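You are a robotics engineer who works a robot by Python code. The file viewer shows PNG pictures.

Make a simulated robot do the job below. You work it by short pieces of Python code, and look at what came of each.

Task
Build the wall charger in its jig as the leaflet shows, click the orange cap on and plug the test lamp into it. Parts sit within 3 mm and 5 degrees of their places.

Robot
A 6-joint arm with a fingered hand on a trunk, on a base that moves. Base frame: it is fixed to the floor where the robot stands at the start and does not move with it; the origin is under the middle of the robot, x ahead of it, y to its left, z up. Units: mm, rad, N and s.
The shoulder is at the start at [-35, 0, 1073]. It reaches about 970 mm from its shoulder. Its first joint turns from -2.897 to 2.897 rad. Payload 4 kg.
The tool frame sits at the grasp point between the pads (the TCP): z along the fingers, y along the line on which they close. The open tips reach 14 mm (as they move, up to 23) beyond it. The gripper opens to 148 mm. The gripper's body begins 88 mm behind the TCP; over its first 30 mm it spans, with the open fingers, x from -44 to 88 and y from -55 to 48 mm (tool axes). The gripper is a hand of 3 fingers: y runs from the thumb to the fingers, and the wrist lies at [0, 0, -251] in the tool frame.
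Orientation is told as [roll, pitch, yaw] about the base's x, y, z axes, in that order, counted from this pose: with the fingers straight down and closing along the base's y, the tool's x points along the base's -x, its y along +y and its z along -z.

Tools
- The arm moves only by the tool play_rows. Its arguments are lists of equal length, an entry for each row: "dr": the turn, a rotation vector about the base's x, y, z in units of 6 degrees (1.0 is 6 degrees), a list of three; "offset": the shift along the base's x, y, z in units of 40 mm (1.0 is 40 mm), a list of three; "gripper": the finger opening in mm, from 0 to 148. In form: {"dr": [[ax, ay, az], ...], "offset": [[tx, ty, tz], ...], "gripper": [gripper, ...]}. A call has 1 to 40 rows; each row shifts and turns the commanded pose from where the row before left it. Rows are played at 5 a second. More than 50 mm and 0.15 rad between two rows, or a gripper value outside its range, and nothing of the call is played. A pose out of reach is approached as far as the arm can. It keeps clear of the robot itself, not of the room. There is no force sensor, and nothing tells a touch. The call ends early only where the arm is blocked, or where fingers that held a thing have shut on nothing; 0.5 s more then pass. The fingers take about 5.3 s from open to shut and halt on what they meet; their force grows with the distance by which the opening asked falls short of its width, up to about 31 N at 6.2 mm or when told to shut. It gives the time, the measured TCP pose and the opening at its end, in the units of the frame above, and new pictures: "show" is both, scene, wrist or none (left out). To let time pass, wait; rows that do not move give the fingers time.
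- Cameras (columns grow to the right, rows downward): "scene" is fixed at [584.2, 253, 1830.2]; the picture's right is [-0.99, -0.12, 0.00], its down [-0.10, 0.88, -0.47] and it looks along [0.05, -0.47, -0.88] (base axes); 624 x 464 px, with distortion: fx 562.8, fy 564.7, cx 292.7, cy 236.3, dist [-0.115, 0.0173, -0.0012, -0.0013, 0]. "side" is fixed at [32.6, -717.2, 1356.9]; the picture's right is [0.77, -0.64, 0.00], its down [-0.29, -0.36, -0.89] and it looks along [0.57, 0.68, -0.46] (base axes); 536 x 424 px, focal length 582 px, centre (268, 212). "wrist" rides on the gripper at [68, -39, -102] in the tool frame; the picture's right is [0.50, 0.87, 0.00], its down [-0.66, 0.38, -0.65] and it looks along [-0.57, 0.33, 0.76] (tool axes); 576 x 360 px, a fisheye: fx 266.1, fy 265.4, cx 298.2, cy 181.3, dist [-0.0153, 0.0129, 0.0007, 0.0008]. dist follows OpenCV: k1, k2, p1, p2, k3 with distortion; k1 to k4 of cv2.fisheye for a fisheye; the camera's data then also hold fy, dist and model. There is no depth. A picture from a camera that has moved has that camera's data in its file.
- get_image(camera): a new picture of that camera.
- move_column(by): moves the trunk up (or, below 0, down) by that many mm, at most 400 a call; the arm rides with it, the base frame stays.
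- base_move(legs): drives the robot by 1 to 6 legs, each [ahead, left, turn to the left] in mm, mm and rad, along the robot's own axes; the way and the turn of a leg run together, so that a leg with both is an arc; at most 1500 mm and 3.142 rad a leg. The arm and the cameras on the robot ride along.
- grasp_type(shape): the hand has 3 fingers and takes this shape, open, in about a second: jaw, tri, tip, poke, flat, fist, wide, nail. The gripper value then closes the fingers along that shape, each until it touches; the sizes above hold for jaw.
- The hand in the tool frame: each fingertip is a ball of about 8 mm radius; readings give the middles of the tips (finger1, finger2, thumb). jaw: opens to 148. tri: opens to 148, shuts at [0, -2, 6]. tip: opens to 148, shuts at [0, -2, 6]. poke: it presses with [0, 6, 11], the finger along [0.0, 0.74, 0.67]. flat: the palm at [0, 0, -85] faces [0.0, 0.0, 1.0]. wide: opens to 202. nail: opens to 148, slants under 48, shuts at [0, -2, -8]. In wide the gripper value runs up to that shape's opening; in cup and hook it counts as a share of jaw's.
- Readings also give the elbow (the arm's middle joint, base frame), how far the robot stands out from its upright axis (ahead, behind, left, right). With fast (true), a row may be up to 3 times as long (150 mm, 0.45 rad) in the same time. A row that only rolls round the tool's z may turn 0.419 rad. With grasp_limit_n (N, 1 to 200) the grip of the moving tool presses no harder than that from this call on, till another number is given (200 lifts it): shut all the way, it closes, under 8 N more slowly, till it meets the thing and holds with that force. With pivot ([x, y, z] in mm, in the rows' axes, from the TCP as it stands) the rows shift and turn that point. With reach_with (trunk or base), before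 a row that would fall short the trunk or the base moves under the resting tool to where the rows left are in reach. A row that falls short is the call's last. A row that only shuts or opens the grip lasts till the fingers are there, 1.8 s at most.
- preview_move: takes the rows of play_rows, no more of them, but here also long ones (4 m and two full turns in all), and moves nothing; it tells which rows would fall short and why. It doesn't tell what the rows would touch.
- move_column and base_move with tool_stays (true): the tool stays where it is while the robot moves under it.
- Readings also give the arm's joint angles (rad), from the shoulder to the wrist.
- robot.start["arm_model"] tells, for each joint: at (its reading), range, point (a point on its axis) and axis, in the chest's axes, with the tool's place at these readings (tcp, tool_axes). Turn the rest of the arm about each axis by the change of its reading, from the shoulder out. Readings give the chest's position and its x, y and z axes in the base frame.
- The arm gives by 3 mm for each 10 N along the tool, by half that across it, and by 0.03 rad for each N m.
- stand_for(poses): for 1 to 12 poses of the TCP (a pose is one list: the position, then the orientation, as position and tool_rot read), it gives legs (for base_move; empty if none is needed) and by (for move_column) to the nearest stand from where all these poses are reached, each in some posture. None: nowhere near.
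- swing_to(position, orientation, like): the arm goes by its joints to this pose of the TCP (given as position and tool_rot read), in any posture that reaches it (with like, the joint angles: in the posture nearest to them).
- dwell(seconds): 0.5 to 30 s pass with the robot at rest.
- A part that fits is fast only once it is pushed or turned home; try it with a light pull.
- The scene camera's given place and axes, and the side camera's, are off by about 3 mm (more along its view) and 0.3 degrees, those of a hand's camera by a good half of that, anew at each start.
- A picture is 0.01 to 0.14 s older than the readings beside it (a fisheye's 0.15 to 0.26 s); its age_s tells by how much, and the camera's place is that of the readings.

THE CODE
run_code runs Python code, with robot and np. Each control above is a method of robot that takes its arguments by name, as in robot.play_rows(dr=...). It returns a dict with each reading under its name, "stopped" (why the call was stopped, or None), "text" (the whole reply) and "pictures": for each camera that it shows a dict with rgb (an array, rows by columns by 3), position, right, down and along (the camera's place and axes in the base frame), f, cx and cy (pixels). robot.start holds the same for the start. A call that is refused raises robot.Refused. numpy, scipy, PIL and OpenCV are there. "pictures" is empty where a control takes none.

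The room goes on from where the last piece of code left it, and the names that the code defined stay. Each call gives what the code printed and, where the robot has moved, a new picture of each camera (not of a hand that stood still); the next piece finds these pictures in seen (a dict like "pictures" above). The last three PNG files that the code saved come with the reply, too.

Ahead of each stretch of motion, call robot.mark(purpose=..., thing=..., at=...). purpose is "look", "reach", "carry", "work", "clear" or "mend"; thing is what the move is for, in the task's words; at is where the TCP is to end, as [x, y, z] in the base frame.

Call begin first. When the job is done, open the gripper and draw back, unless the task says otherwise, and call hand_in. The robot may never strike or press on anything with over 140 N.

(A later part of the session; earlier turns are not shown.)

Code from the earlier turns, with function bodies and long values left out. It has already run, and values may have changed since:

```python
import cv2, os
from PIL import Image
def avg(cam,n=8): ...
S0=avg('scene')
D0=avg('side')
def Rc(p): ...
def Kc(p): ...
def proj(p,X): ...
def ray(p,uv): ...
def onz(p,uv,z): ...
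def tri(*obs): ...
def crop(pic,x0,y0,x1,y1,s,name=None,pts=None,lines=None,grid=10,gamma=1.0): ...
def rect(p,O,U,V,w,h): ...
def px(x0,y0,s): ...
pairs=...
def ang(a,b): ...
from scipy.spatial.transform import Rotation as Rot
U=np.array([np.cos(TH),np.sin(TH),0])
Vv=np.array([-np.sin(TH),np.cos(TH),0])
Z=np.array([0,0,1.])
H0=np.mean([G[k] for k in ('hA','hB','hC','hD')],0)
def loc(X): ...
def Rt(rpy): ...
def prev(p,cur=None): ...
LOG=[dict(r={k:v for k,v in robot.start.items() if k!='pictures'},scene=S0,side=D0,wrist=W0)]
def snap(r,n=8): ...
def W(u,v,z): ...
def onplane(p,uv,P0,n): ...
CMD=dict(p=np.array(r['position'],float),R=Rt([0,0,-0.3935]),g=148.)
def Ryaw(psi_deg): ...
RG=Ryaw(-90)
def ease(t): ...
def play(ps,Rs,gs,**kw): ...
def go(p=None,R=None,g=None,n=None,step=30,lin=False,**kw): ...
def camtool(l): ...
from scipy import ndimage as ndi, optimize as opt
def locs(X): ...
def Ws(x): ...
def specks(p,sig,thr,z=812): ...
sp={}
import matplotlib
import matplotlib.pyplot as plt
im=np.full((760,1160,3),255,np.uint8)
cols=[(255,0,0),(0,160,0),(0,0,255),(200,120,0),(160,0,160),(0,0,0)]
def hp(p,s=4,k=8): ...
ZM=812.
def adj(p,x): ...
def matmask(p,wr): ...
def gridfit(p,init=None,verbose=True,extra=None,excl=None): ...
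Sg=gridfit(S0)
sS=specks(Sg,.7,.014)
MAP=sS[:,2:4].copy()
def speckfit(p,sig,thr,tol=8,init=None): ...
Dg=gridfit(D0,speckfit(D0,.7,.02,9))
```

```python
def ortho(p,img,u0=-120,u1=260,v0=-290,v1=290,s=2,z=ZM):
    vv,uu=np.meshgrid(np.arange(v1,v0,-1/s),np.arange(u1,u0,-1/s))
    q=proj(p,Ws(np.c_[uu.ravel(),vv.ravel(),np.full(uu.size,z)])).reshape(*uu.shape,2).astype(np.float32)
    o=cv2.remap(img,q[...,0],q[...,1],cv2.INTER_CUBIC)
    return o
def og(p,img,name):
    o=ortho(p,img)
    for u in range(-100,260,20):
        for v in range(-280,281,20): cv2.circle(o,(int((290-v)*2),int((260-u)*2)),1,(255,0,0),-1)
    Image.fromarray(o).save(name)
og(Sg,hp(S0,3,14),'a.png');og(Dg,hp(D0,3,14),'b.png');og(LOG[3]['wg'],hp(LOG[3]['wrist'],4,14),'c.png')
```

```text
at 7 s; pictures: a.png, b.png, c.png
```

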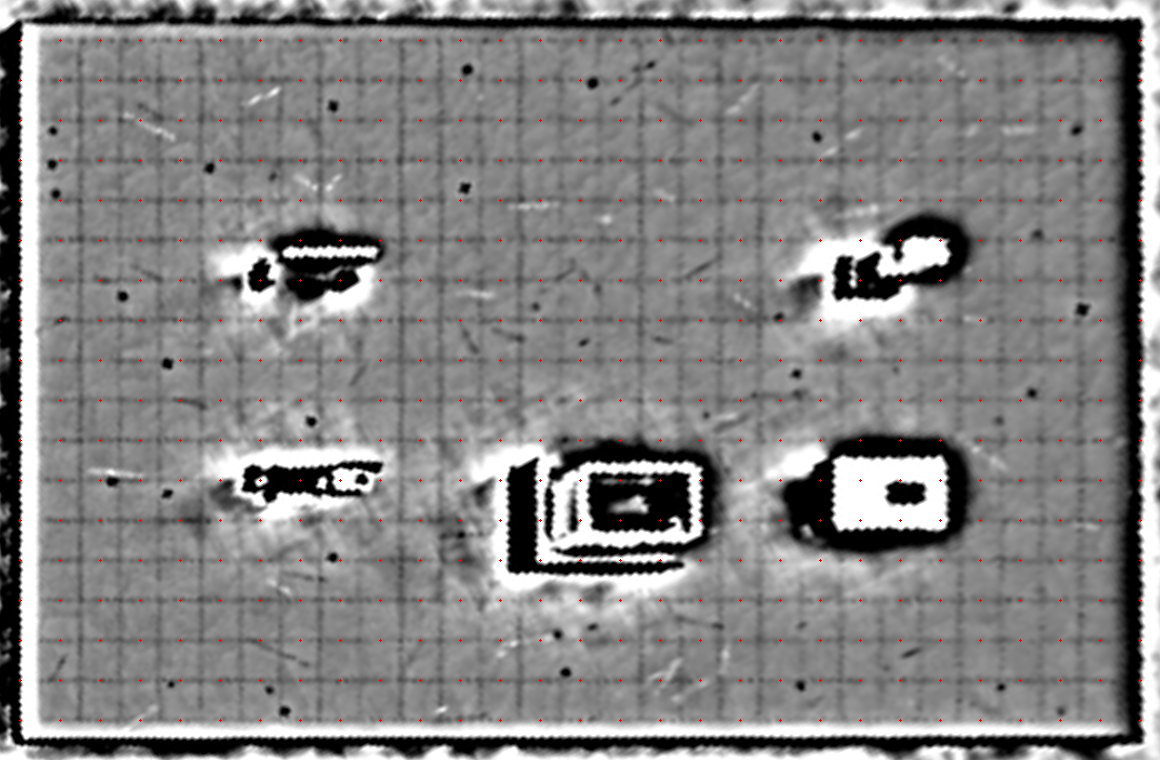

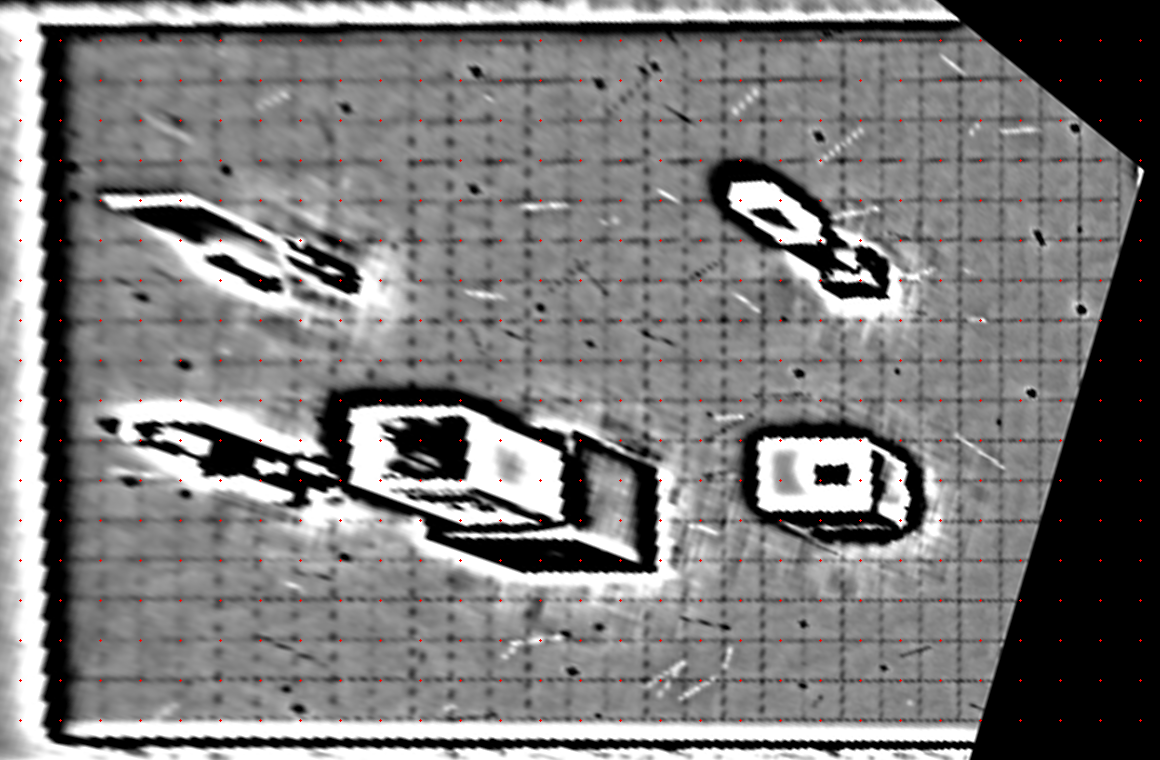

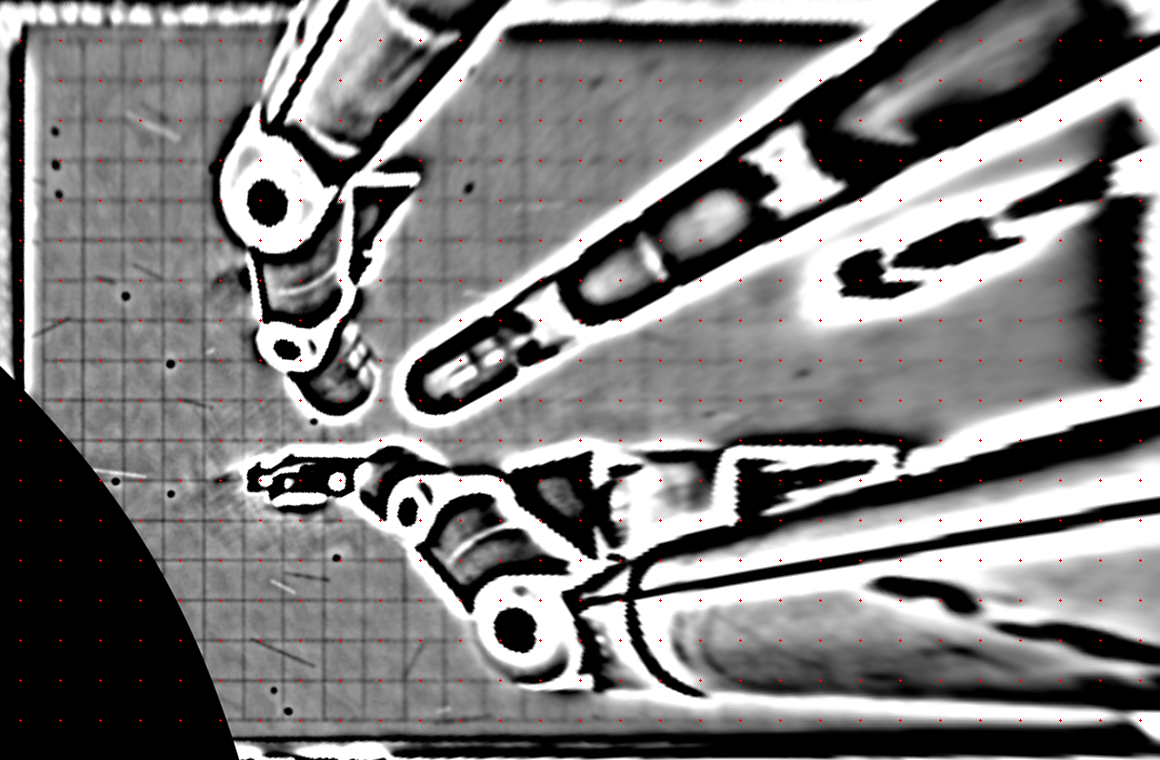

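```python
def gridfit(p,init=None,verbose=True,excl=None,prior=None):
    wr=p.get('model')=='fisheye'; p0=init or p
    g,m=matmask(p,wr)
    if excl is not None: m&=~excl
    s2=3.5 if wr else 2.0
    d=ndi.gaussian_filter(g,.7 if wr else .5)-ndi.gaussian_filter(g,s2)
    yy,xx=np.nonzero(m); rays=ray(p0,np.c_[xx,yy]); q=locs(p0['position']+rays*((ZM-p0['position'][2])/rays[:,2])[:,None])
    k=(rays[:,2]<-.2)&(q[:,0]>-104)&(q[:,0]<244)&(abs(q[:,1])<274)&(abs(d[yy,xx])<.04)
    yy,xx=yy[k],xx[k]; uv=np.c_[xx,yy].astype(float); dv=d[yy,xx]; rc=rays[k]@np.linalg.inv(Rc(p0))
    q0=q[k]; qx=locs(onz(p0,uv+[1,0],ZM))-q0; qy=locs(onz(p0,uv+[0,1],ZM))-q0
    sc=np.hypot(qx[:,:2],qy[:,:2])
    def model(x,sig):
        c=adj(p0,x); rr=rc@Rc(c); q=locs(c['position']+rr*((ZM-c['position'][2])/rr[:,2])[:,None])[:,:2]
        e=((q+[10,0])%20-10)/sc; sb=np.hypot(sig,s2); per=20/sc
        f=sum(np.exp(-(e+j*per)**2/(2*sig**2))/sig-np.exp(-(e+j*per)**2/(2*sb**2))/sb for j in (-1,0,1))
        return -(f/sc).sum(1)
    x=np.zeros(6)
    for sig in ((2.2,1.4) if wr else (1.2,.75)):
        def res(x):
            mo=model(x,sig); A=max((mo@dv)/(mo@mo),1e-3); o=(A*mo-dv)/.004
            return o if prior is None else np.r_[o,np.tile(x*3/np.array(prior)/10,100)]
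        s=opt.least_squares(res,x,loss='soft_l1',max_nfev=30); x=s.x
    mo=model(x,sig); cc=np.corrcoef(mo,dv)[0,1]
    sd=np.sqrt(np.diag(np.linalg.inv(s.jac.T@s.jac)))*np.std(s.fun)*3
    c=adj(p0,x); c['rgb']=p['rgb'];c['f32']=p['f32']
    if verbose:
        e=Rot.from_matrix(Rc(c).T@Rc(p)).as_rotvec()
        print('n',len(dv),'corr %.2f'%cc,'pos',loc(c['position']),'d',loc(c['position'])-loc(p['position']),'rot deg',np.degrees([e@U,e@Vv,e[2]]),'sd',sd)
    return c
Sg=gridfit(S0)
sS=specks(Sg,.7,.014); MAP=sS[:,2:4].copy(); print(len(MAP))
Dg=gridfit(D0,speckfit(D0,.7,.02,9))
for i in (1,2,3):
    w=LOG[i]['wrist']; LOG[i]['wg']=gridfit(w,speckfit(w,1.2,.01))
```

```text
n 32087 corr 0.60 pos [-147.29  442.51 1832.6 ] d [-3.53  0.46  2.4 ] rot deg [0.1  0.01 0.14] sd [1.64 1.31 1.1  1.41 1.51 0.39]
33
specks 27 median res px 0.16
n 33058 corr 0.61 pos [-277.83 -668.68 1357.99] d [ 2.32 -3.06  1.09] rot deg [-0.17 -0.15  0.27] sd [0.39 0.5  0.58 0.56 0.61 0.47]
specks 9 median res px 0.16
n 23984 corr 0.46 pos [-157.54   25.45 1261.68] d [-2.3   0.01  5.48] rot deg [ 0.06 -0.02  0.28] sd [1.59 1.64 1.05 3.09 3.52 1.25]
specks 15 median res px 0.19
n 40531 corr 0.58 pos [ -60.43  177.14 1078.02] d [-0.92  2.55  2.42] rot deg [-0.26 -0.02  0.24] sd [0.47 0.32 0.25 1.11 1.56 0.57]
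specks 12 median res px 0.19
n 51959 corr 0.69 pos [ -19.86  219.95 1003.52] d [-3.34  2.66  2.92] rot deg [0.04 0.07 0.6 ] sd [0.16 0.14 0.09 0.7  0.69 0.31]
at 7 s; pictures: none, as the robot has not moved
```

```python
def mount_est():
    ps=[];Rs=[]
    for l in LOG:
        R=Rt(l['r']['tool_rot']); w=l['wrist']; ps.append(R.T@(w['position']-l['r']['position'])); Rs.append(Rc(w)@R)
    return np.mean(ps,0),Rot.from_matrix(Rs).mean().as_matrix()
MP,MR=mount_est(); print(MP,repr(np.round(MR*1000,1)))
MP=np.array([67.6,-39.2,-101.7])
def toolpose(wg):
    R=Rc(wg).T@MR; return wg['position']-R@MP,R
def circle(p,C,rad,n=40):
    d=C-p['position'];D=np.linalg.norm(d);d/=D;a=np.cross(d,[.3,.2,1]);a/=np.linalg.norm(a);b=np.cross(d,a);t=np.linspace(0,2*np.pi,n)[:,None]
    return proj(p,C-d*rad**2/D+(a*np.cos(t)+b*np.sin(t))*rad*np.sqrt(1-rad**2/D**2))
def withimg(cam,p): q=dict(cam);q['rgb']=p['rgb'];q['f32']=p['f32'];return q
def report(l):
    t,R=toolpose(l['wg']); e=Rot.from_matrix(R@RG.T).as_rotvec(); tips=t+np.array(l['r']['fingertips'])@R.T
    print('tcp(mat)',loc(t),'minus reading',loc(t)-loc(l['r']['position']),'rot',np.degrees([e@U,e@Vv,e[2]]),'\n tips',locs(tips).round(1).tolist()); return t,R,tips
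for i in (1,2,3): t,R,tips=report(LOG[i])
crop(LOG[3]['wg'],230,110,370,220,8,'a.png',gamma=.6,lines=[circle(LOG[3]['wg'],c,8) for c in tips])
a=crop(LOG[3]['side'],265,190,335,235,12,gamma=.7,lines=[circle(Dg,c,8) for c in tips])
t,R,tips=report(LOG[2])
b=crop(LOG[2]['side'],260,155,330,200,12,gamma=.7,lines=[circle(Dg,c,8) for c in tips])
Image.fromarray(np.vstack([a,b])).save('b.png')
crop(LOG[2]['wg'],190,95,410,245,5,'c.png',gamma=.6,lines=[circle(LOG[2]['wg'],c,8) for c in tips])
```

```text
[  66.8   -39.17 -101.45] array([[ 499.1,  866.6,   -0.2],
       [-655.7,  377.5, -653.9],
       [-566.5,  326.4,  756.6]])
tcp(mat) [ -90.28   65.16 1159.95] minus reading [-1.24 -0.83  5.15] rot [ 0.16 -0.02 90.27] 
 tips [[-161.9, 106.1, 1153.8], [-19.1, 106.1, 1154.0], [-89.3, -17.3, 1153.9]]
tcp(mat) [ -0.17 127.29 976.36] minus reading [-1.56  1.66  2.66] rot [-0.07  0.03 20.38] 
 tips [[6.3, 169.3, 970.1], [31.7, 99.8, 970.7], [-39.3, 112.9, 970.6]]
tcp(mat) [ 19.65 152.57 901.8 ] minus reading [-1.25  2.02  2.9 ] rot [-0.1   0.2   0.56] 
 tips [[29.7, 169.6, 898.4], [29.8, 135.9, 897.9], [-2.5, 152.2, 897.3]]
tcp(mat) [ -0.17 127.29 976.36] minus reading [-1.56  1.66  2.66] rot [-0.07  0.03 20.38] 
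 tips [[6.3, 169.3, 970.1], [31.7, 99.8, 970.7], [-39.3, 112.9, 970.6]]
at 7 s; pictures: a.png, b.png, c.png
```

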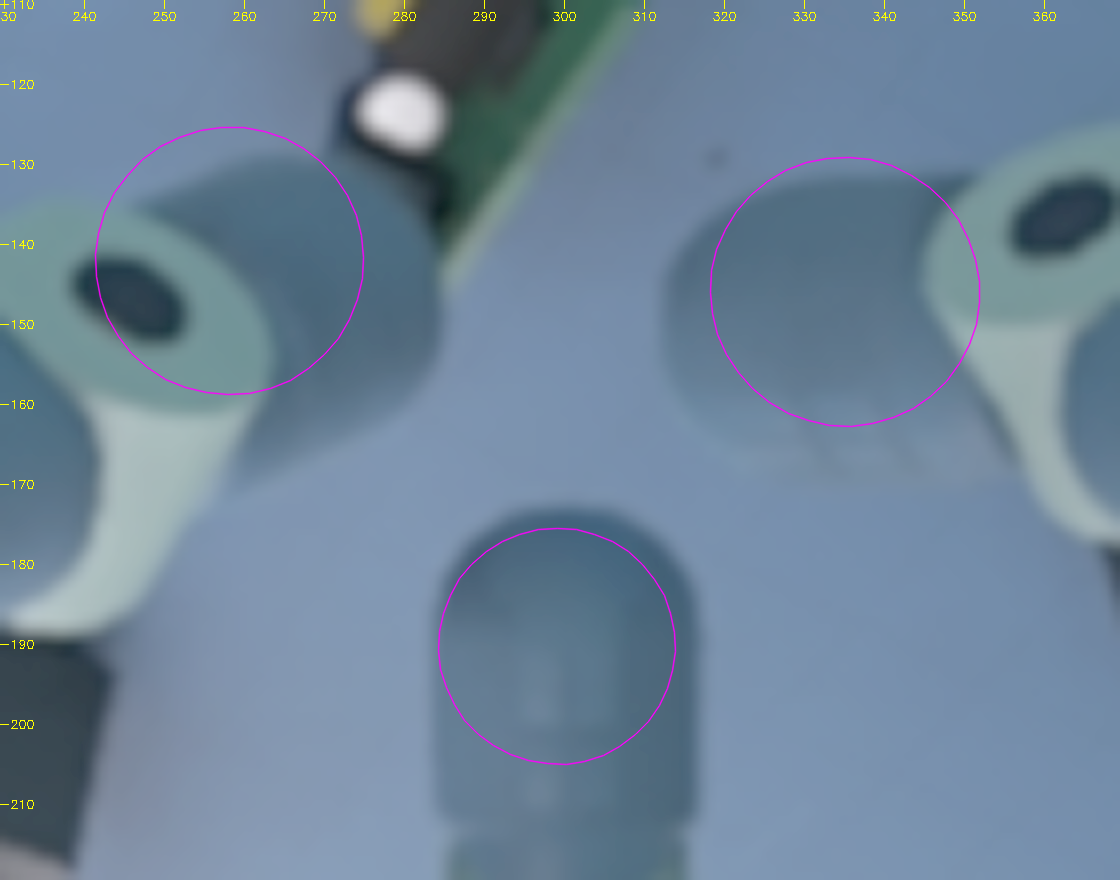

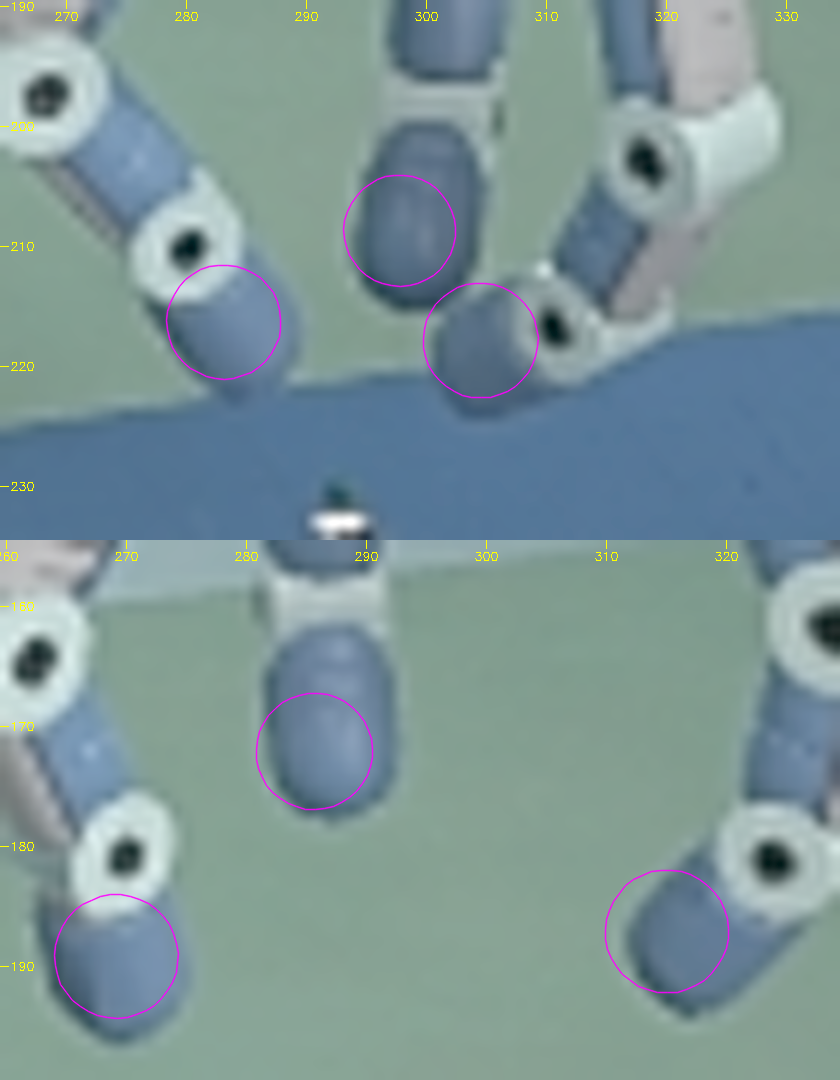

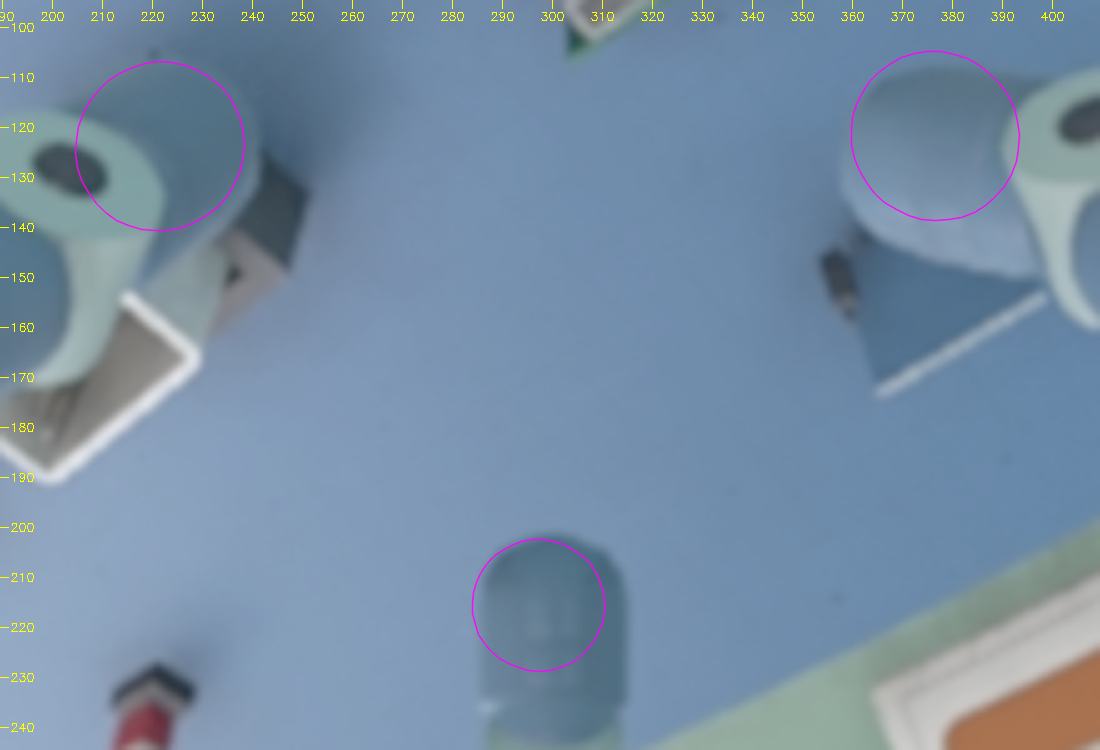

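```python
pv=robot.preview_move(dr=[[0,0,0]],offset=[[0,0,0]],gripper=[34]); print(pv)
import re,json
def tipsnow():
    t=robot.preview_move(dr=[[0,0,0]],offset=[[0,0,0]],gripper=[CMD['g']])['text']; return locs(np.array(json.loads(t[t.index('[['):t.rindex(']]')+2])))
print(tipsnow())
G2={}
for k,(a,b) in pairs.items():
    X,e=tri((Sg,a),(Dg,b));G2[k]=X;print(k,loc(X),e)
w3=px(230,50,8);w2=px(285,45,12);w1=px(200,35,8)
w1g,w2g,w3g=[LOG[i]['wg'] for i in (1,2,3)]
X,e=tri((w3g,w3(634,487)),(w2g,w2(750,368)),(w1g,w1(932,738)),(Sg,pairs['bdL'][0]),(Dg,pairs['bdL'][1]));print('bdL',loc(X),e)
X,e=tri((w2g,w2(228,752)),(w1g,w1(738,645)),(Sg,pairs['bdR'][0]),(Dg,pairs['bdR'][1]));print('bdR',loc(X),e)
X,e=tri((w2g,w2(340,588)),(Sg,pairs['usb'][0]),(Dg,pairs['usb'][1]));print('usb',loc(X),e)
for q in [(400,470),(475,565),(283,706),(203,605)]: print(locs(onz(w2g,w2(*q),X[2])))
for z in (863,865,867): print(locs(onz(w3g,[w3(634,487),w3(450,757)],z)),locs(onz(w2g,[w2(750,368),w2(228,752)],z)))
```

```text
{'stopped': None, 'text': 'every row is in reach\nfingertips at the last pose, as now bent (base frame): [[638.0, -68.0, 896.0], [625.0, -99.0, 896.0], [601.0, -71.0, 895.0]]', 'every row is in reach': '', 'fingertips at the last pose, as now bent (base frame)': [[638.0, -68.0, 896.0], [625.0, -99.0, 896.0], [601.0, -71.0, 895.0]], 'pictures': {}}
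[[ 29.27 166.37 896.  ]
 [ 29.18 132.76 896.  ]
 [ -3.74 149.38 895.  ]]
hA [ 15.94 -26.21 876.53] [0.11, 0.11]
hB [-16.11 -26.19 876.83] [0.25, 0.25]
hC [-16.35  26.06 876.61] [0.14, 0.14]
hD [ 15.79  25.88 876.47] [0.35, 0.35]
jB [-26.12 -34.95 846.63] [0.61, 0.61]
jC [-26.36  34.6  846.11] [0.25, 0.25]
jCb [-25.63  34.91 811.18] [0.11, 0.11]
plR [119.87 119.74 862.33] [0.18, 0.18]
plL [119.99 161.63 861.92] [0.14, 0.14]
bdR [ 18.59 118.25 863.61] [0.67, 0.67]
bdL [ 19.23 165.26 860.93] [0.04, 0.04]
usb [ 11.05 132.7  869.95] [0.02, 0.02]
lamp [ 120.06 -141.21  865.08] [0.19, 0.19]
capA [  26.83 -167.65  836.61] [0.39, 0.39]
capB [  -7.75 -168.15  836.4 ] [0.18, 0.18]
capC [  -6.41 -112.84  835.92] [0.07, 0.07]
capD [  27.07 -113.29  836.11] [0.17, 0.17]
win [   9.77 -148.74  836.2 ] [0.01, 0.01]
matC [-109.79  279.94  810.1 ] [1.82, 1.82]
matD [250.33 281.99 806.83] [2.49, 2.49]
bdL [ 19.08 164.77 861.08] [0.57, 0.28, 0.38, 0.54, 0.12]
bdR [ 18.65 117.6  863.8 ] [0.36, 0.52, 1.11, 0.47]
usb [ 11.21 132.86 869.94] [0.31, 0.22, 0.14]
[[  7.07 141.7  869.94]]
[[ 15.93 141.4  869.94]]
[[ 16.14 124.24 869.94]]
[[  6.51 124.85 869.94]]
[[ 19.   165.08 863.  ]
 [ 18.98 137.72 863.  ]] [[ 18.15 164.72 863.  ]
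 [ 19.07 117.01 863.  ]]
[[ 18.45 165.87 865.  ]
 [ 18.43 138.89 865.  ]] [[ 17.42 164.83 865.  ]
 [ 18.33 117.57 865.  ]]
[[ 17.9  166.65 867.  ]
 [ 17.87 140.06 867.  ]] [[ 16.69 164.95 867.  ]
 [ 17.59 118.12 867.  ]]
at 7 s; pictures: scene, wrist, side
```

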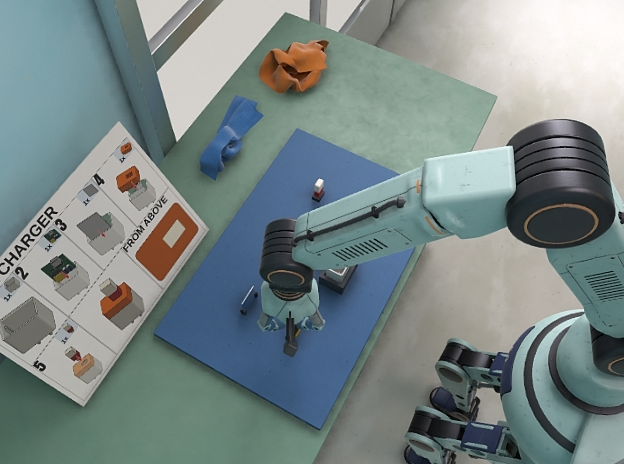

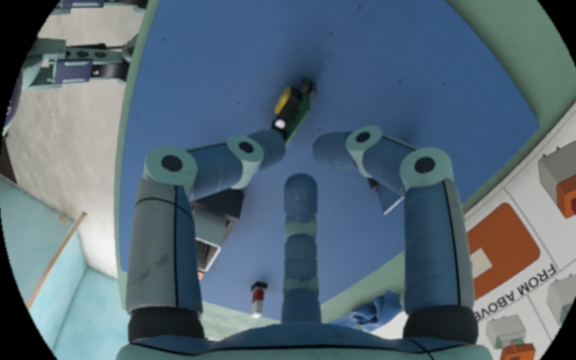

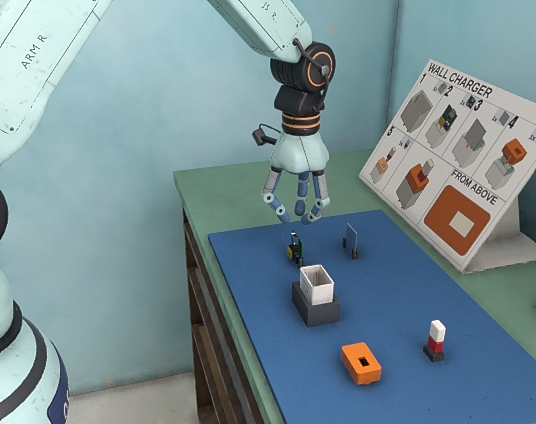

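```python
RG2=Ryaw(-90.4)
def look(r,n=16):
    L=snap(r,n); w=L['wrist']
    L['wg']=gridfit(w,speckfit(w,1.2,.01,init=adj(w,np.r_[-2*U+2.4*Vv+2.7*Z,0,0,7])))
    L['sg']=withimg(Sg,L['scene']);L['dg']=withimg(Dg,L['side'])
    L['cmd']=dict(CMD); L['t'],L['R'],L['tips']=report(L); print(' tcp(mat) - cmd',loc(L['t'])-loc(CMD['p'])); return L
r=go(W(22,150.5,863),RG2,34,n=5)
L=look(r)
crop(L['wg'],230,70,370,220,7,'a.png',gamma=.6)
crop(L['dg'],265,210,335,280,12,'b.png',gamma=.7)
```

```text
stopped None t 8.4 cmd [ 22.  150.5 863. ] meas [ 23.11 151.24 863.3 ] rot err deg(u,v,z) [-0.06  0.23 -0.04] gap 35.2 [[22.5, 12.4, 6.3], [-22.3, 11.7, 5.3], [-0.5, -24.9, 5.7]]
snap 4
specks 13 median res px 0.26
n 60602 corr 0.71 pos [-15.65 221.29 967.55] d [-0.02  3.53  3.55] rot deg [-0.07 -0.02  0.18] sd [0.1  0.09 0.06 0.57 0.5  0.25]
tcp(mat) [ 22.82 153.31 865.83] minus reading [-0.28  2.06  2.53] rot [-0.13  0.26 -0.22] 
 tips [[35.3, 175.7, 859.4], [34.4, 131.0, 860.5], [-2.1, 152.9, 860.2]]
 tcp(mat) - cmd [0.82 2.81 2.83]
at 8 s; pictures: scene, wrist, side, a.png, b.png
```

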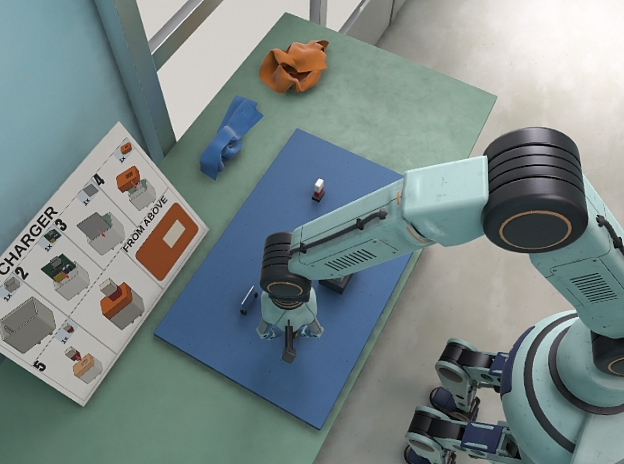

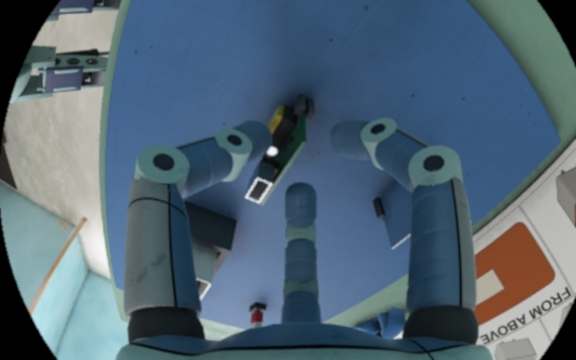

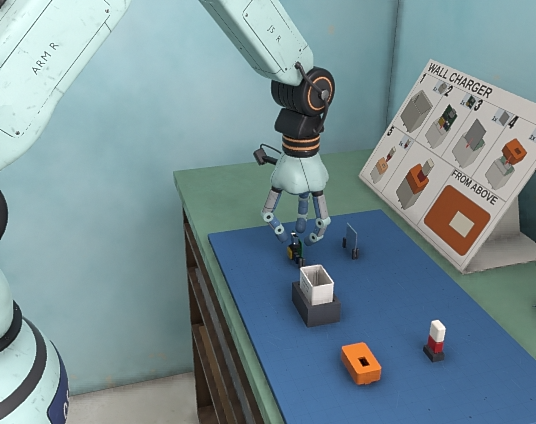

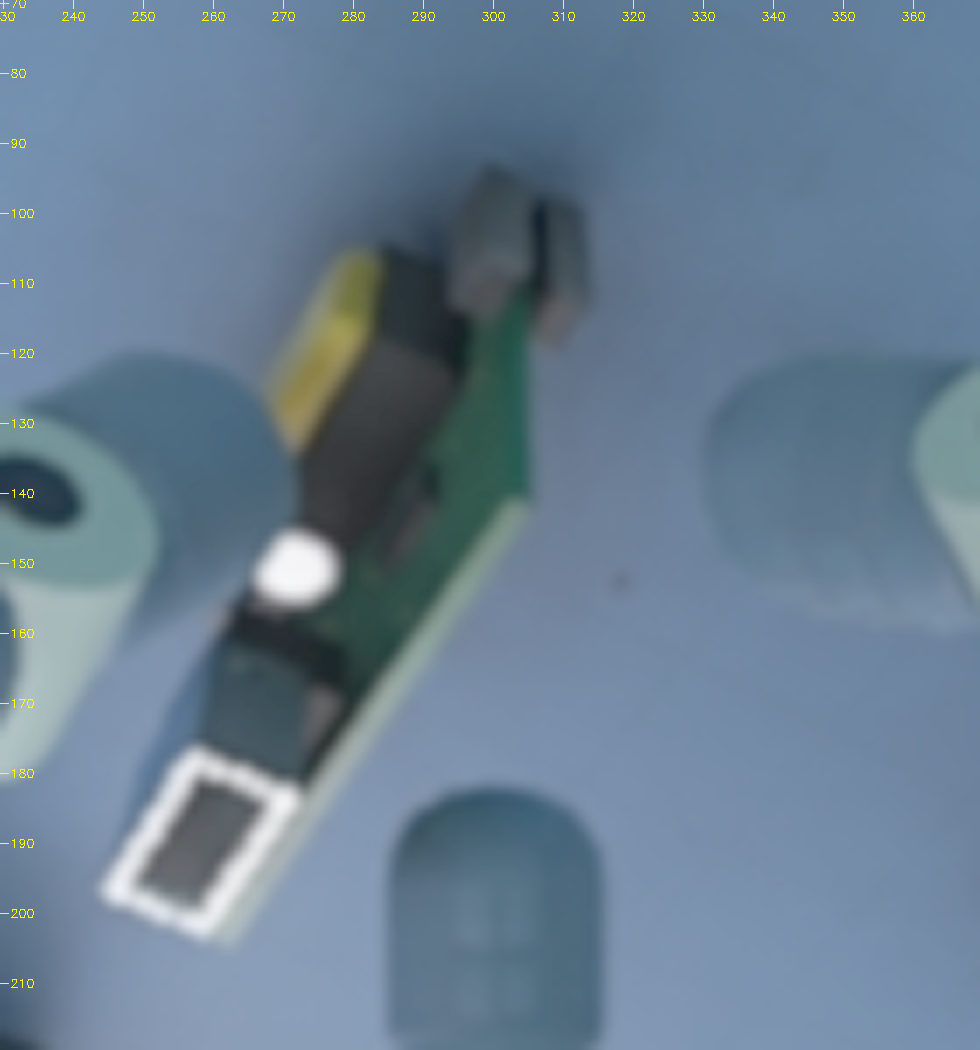

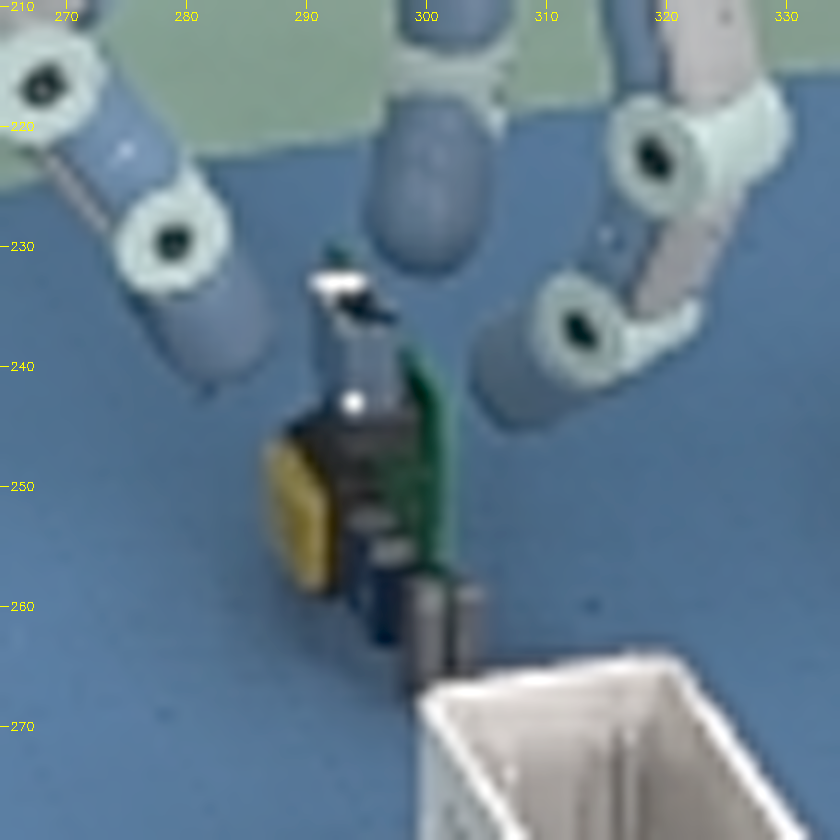

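```python
w4=px(230,70,7); w4g=LOG[4]['wg']
X,e=tri((w4g,w4(520,498)),(w3g,w3(634,487)),(w2g,w2(750,368)),(Dg,pairs['bdL'][1]));print('bdL',loc(X),e)
X,e=tri((w4g,w4(222,945)),(w2g,w2(228,752)),(Dg,pairs['bdR'][1]));print('bdR',loc(X),e)
print(locs(onz(w4g,[w4(508,494),w4(532,505),w4(232,950),w4(210,940)],862)))
print(locs(onz(w4g,[w4(190,741),w4(305,793),w4(208,941),w4(97,893)],870)))
print('stand',locs(onz(w4g,[w4(493,163),w4(530,185),w4(583,205)],812)))
crop(L['wg'],230,100,370,220,7,'a.png',gamma=.6,lines=[circle(L['wg'],c,8) for c in L['tips']])
crop(L['dg'],265,210,335,260,12,'b.png',gamma=.7,lines=[circle(Dg,c,8) for c in L['tips']])
```

```text
bdL [ 19.08 164.58 861.35] [0.08, 0.38, 0.31, 0.13]
bdR [ 18.89 117.51 863.94] [0.25, 0.29, 0.22]
[[ 18.1  164.83 862.  ]
 [ 19.92 164.88 862.  ]
 [ 20.48 115.81 862.  ]
 [ 18.42 115.96 862.  ]]
[[  6.6  141.18 870.  ]
 [ 15.59 140.89 870.  ]
 [ 15.75 123.77 870.  ]
 [  6.43 124.16 870.  ]]
stand [[ 15.33 167.72 812.  ]
 [ 19.25 167.5  812.  ]
 [ 24.34 168.2  812.  ]]
at 8 s; pictures: a.png, b.png
```

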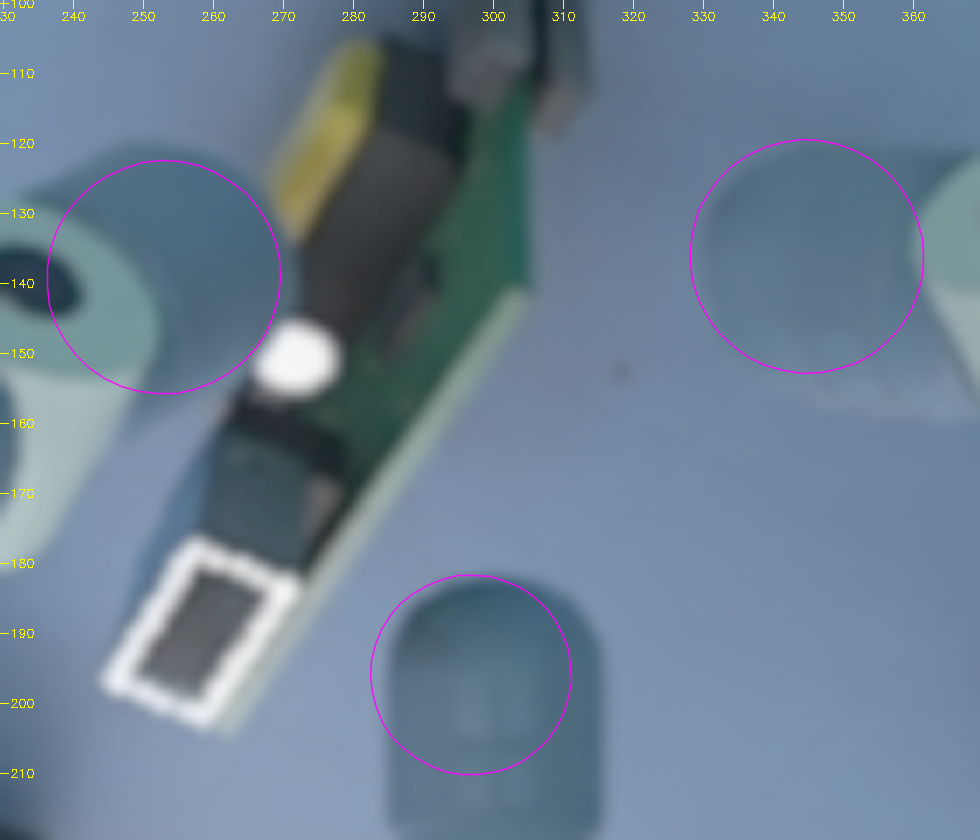

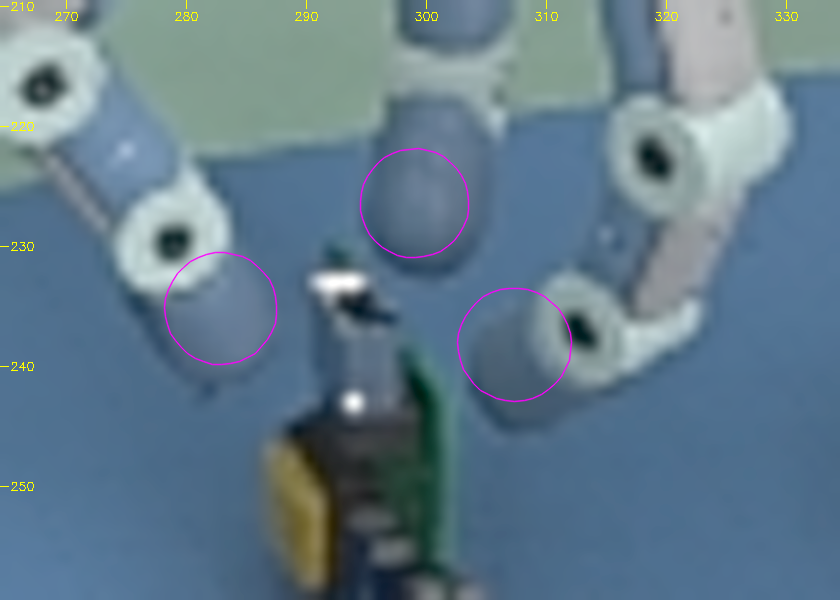

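```python
B=np.array([U,Vv,Z])  # rows: local axes
class View:
    def __init__(s,p,x0,y0,x1,y1,ss=3,sig=None,mask=None):
        s.p=p;s.box=(x0,y0,x1,y1);s.ss=ss;s.sig=sig or (1.05 if p.get('model')=='fisheye' else .45)
        xs=x0+(np.arange((x1-x0)*ss)+.5)/ss-.5; ys=y0+(np.arange((y1-y0)*ss)+.5)/ss-.5
        s.im=p['f32'][y0:y1,x0:x1]; s.mask=np.ones(s.im.shape[:2],bool) if mask is None else mask
        s.c=loc(p['position'])
def corners(b):
    lo,hi=np.array(b[0],float),np.array(b[1],float); return np.array([[(lo,hi)[i][0],(lo,hi)[j][1],(lo,hi)[k][2]] for i in (0,1) for j in (0,1) for k in (0,1)])
FACES=[((0,1,3,2),(-1,0,0)),((4,5,7,6),(1,0,0)),((0,1,5,4),(0,-1,0)),((2,3,7,6),(0,1,0)),((0,2,6,4),(0,0,-1)),((1,3,7,5),(0,0,1))]
def PR(pose): return Rot.from_rotvec(np.radians(pose[3:6])).as_matrix()
def xf(pose,X): return np.atleast_2d(X)@PR(pose).T+np.array(pose[:3])
def wire(p,boxes,pose,allf=False):
    out=[];c=loc(p['position']);R=PR(pose)
    for b in boxes:
        C=xf(pose,corners(b))
        for f,n in FACES:
            if allf or (R@n)@(c-C[f[0]])>0:
                ff=list(f)+[f[0]]; pts=np.vstack([np.linspace(C[a],C[b_],6) for a,b_ in zip(ff[:-1],ff[1:])]); out.append(proj(p,Ws(pts)))
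    return out
def around(p,X,half,s,name=None,**kw):
    c=proj(p,Ws(X))[0]; hx,hy=(half,half) if np.isscalar(half) else half
    h,w=p['rgb'].shape[:2]; x0=int(np.clip(c[0]-hx,0,w-2*hx));y0=int(np.clip(c[1]-hy,0,h-2*hy)); return crop(p,x0,y0,x0+2*hx,y0+2*hy,s,name,**kw)
BOARD=[((-.8,-24,0),(.8,24,50)),((-12.4,-16.7,42),(-3.6,0.2,58))]
pb=np.array([19.1,140.8,812,0,0,0.])
ims=[around(p,[15,141,845],h,s,gamma=.55,lines=wire(p,BOARD,pb)) for p,h,s in [(w1g,20,15),(Dg,25,12),(w2g,30,10),(w4g,60,5)]]
Image.fromarray(np.vstack([np.hstack(ims[:2]),np.hstack(ims[2:])])).save('a.png')
```

```text
at 8 s; pictures: a.png
```

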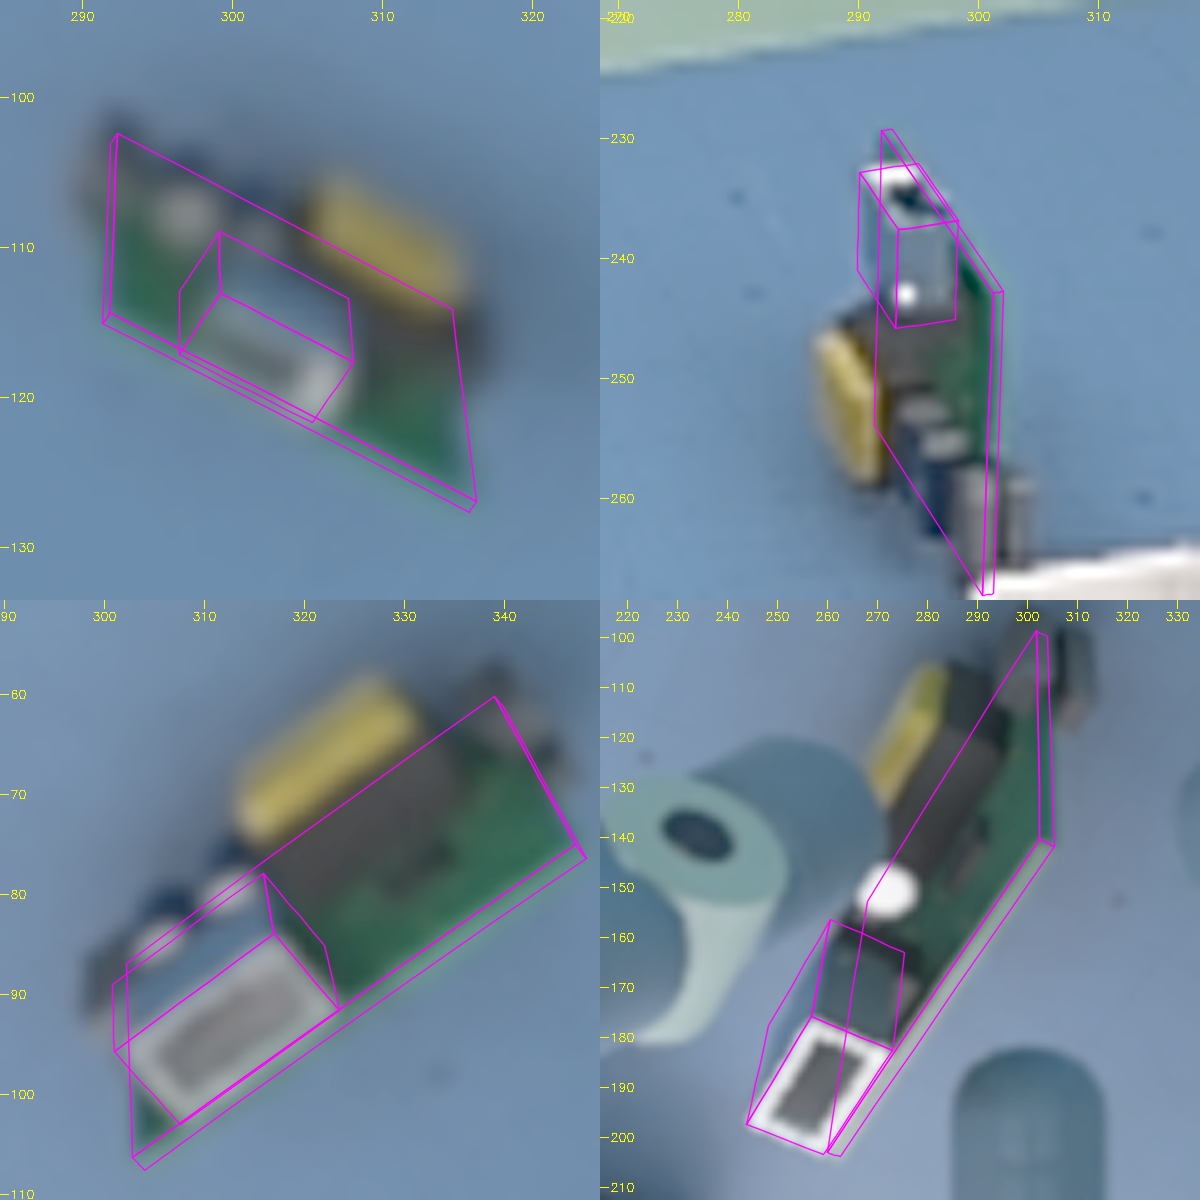

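```python
p0=CMD['p'].copy();p1=W(20.3,149.1,861.3)
gs=[30,26,22,18,14,14,10,6,0,0,0]
r=play([p0+(p1-p0)*min(1,(i+1)/3) for i in range(len(gs))],[RG2]*len(gs),gs,grasp_limit_n=18); print(r['text'])
L=look(r)
ims=[around(p,[15,141,850],h,s,gamma=.55,lines=wire(p,BOARD,pb)+[circle(p,c,8) for c in L['tips']]) for p,h,s in [(L['dg'],(25,35),14),(L['wg'],(50,70),7)]]
Image.fromarray(np.hstack(ims)).save('a.png')
```

```text
stopped None t 11.7 cmd [ 20.3 149.1 861.3] meas [ 19.52 149.21 860.4 ] rot err deg(u,v,z) [-0.06  0.23 -0.04] gap 13.5 [[6.3, 4.5, 1.2], [-5.5, 4.1, 1.0], [-0.4, -8.7, 2.4]]
time: 11.7
position: [622.4, -80.1, 860.4]
tool_rot: [-0.004, -0.001, -1.973]
finger_gap: 13.5
shape: jaw
fingertips: [[6.3, 4.5, 1.2], [-5.5, 4.1, 1.0], [-0.4, -8.7, 2.4]]
joint angles: [-0.349, 0.485, 0.0, 1.791, -0.087, 0.71, 0.419]
elbow: [369.1, -81.3, 1344.8]
joints allow a turn about the tool's z of: [2.443, -3.316]
trunk travel left (down, up): [-226.0, 91.0]
robot x, y, heading: [143.6, -68.0, -0.393]
stands out: [503.0, 302.0, 361.0, 260.0]
chest position: [88.9, -41.6, 1078.7]
chest axes: [[0.9101, -0.3786, -0.1685], [0.3841, 0.9233, 0.0], [0.1555, -0.0647, 0.9857]]
snap 5
specks 13 median res px 0.18
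n 66969 corr 0.72 pos [-18.92 220.21 964.01] d [-1.37  3.03  1.21] rot deg [-0.04  0.03  0.17] sd [0.08 0.08 0.06 0.53 0.42 0.22]
tcp(mat) [ 19.72 152.33 862.28] minus reading [0.2  3.13 1.88] rot [-0.09  0.19 -0.18] 
 tips [[24.2, 158.6, 861.1], [23.8, 146.8, 861.3], [11.0, 152.0, 859.9]]
 tcp(mat) - cmd [-0.58  3.23  0.98]
at 12 s; pictures: scene, wrist, side, a.png
```

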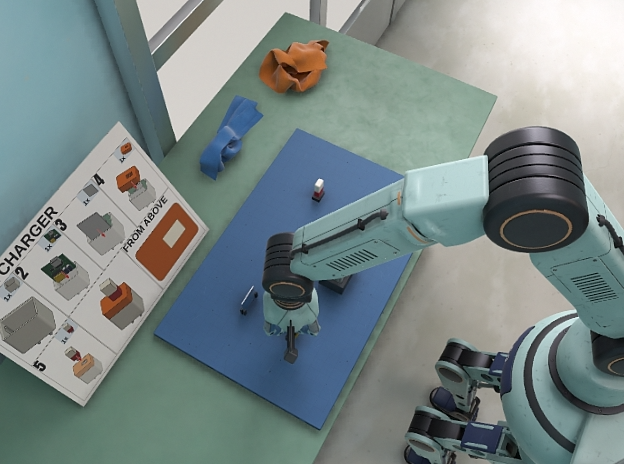

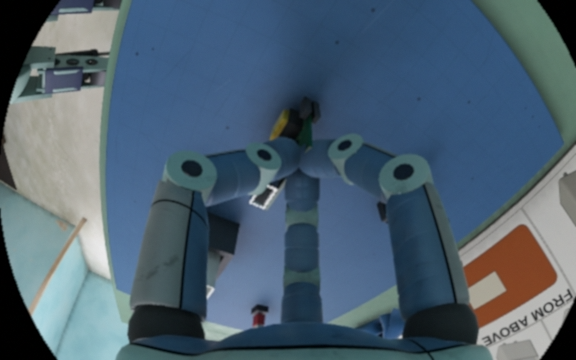

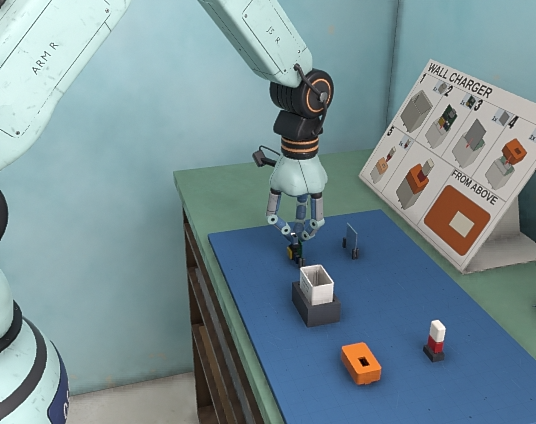

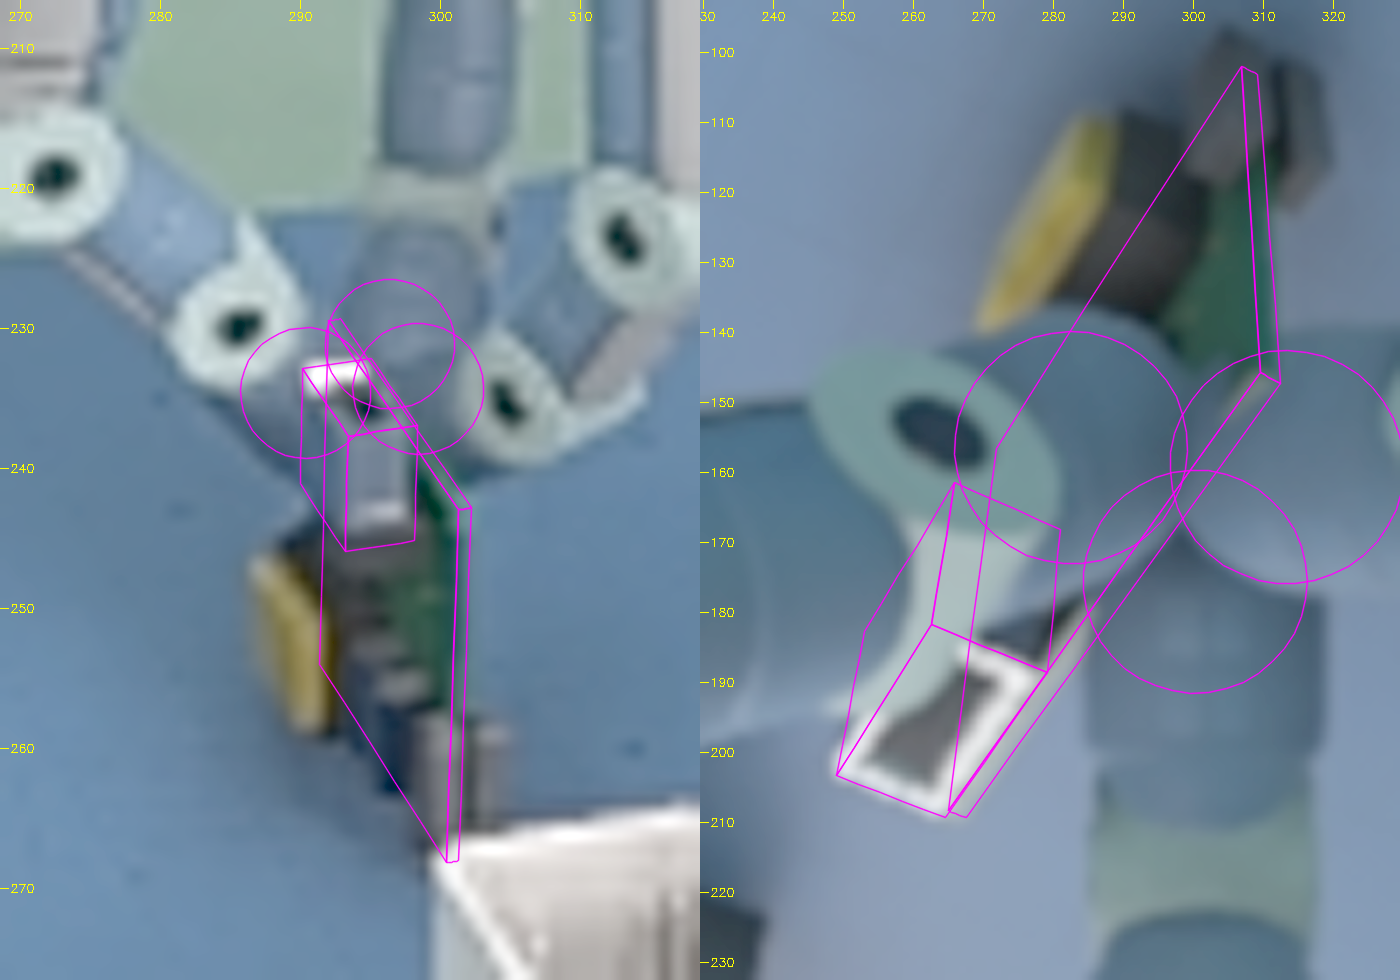

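```python
def enh(p,x0,y0,x1,y1,s,name=None,lo=1,hi=99,sharp=0,**kw):
    f=p['f32'].copy()
    if sharp: f=f+sharp*(f-cv2.GaussianBlur(f,(0,0),1.3))
    a,b=np.percentile(f[y0:y1,x0:x1],[lo,hi]); return crop(np.clip((f-a)/(b-a)*255,0,255).astype(np.uint8),x0,y0,x1,y1,s,name,**kw)
w=avg('wrist',32)
enh(w,265,130,335,200,14,'a.png',hi=95,sharp=1)
enh(L['dg'],278,220,314,252,28,'b.png',hi=90)
```

```text
at 12 s; pictures: a.png, b.png
```

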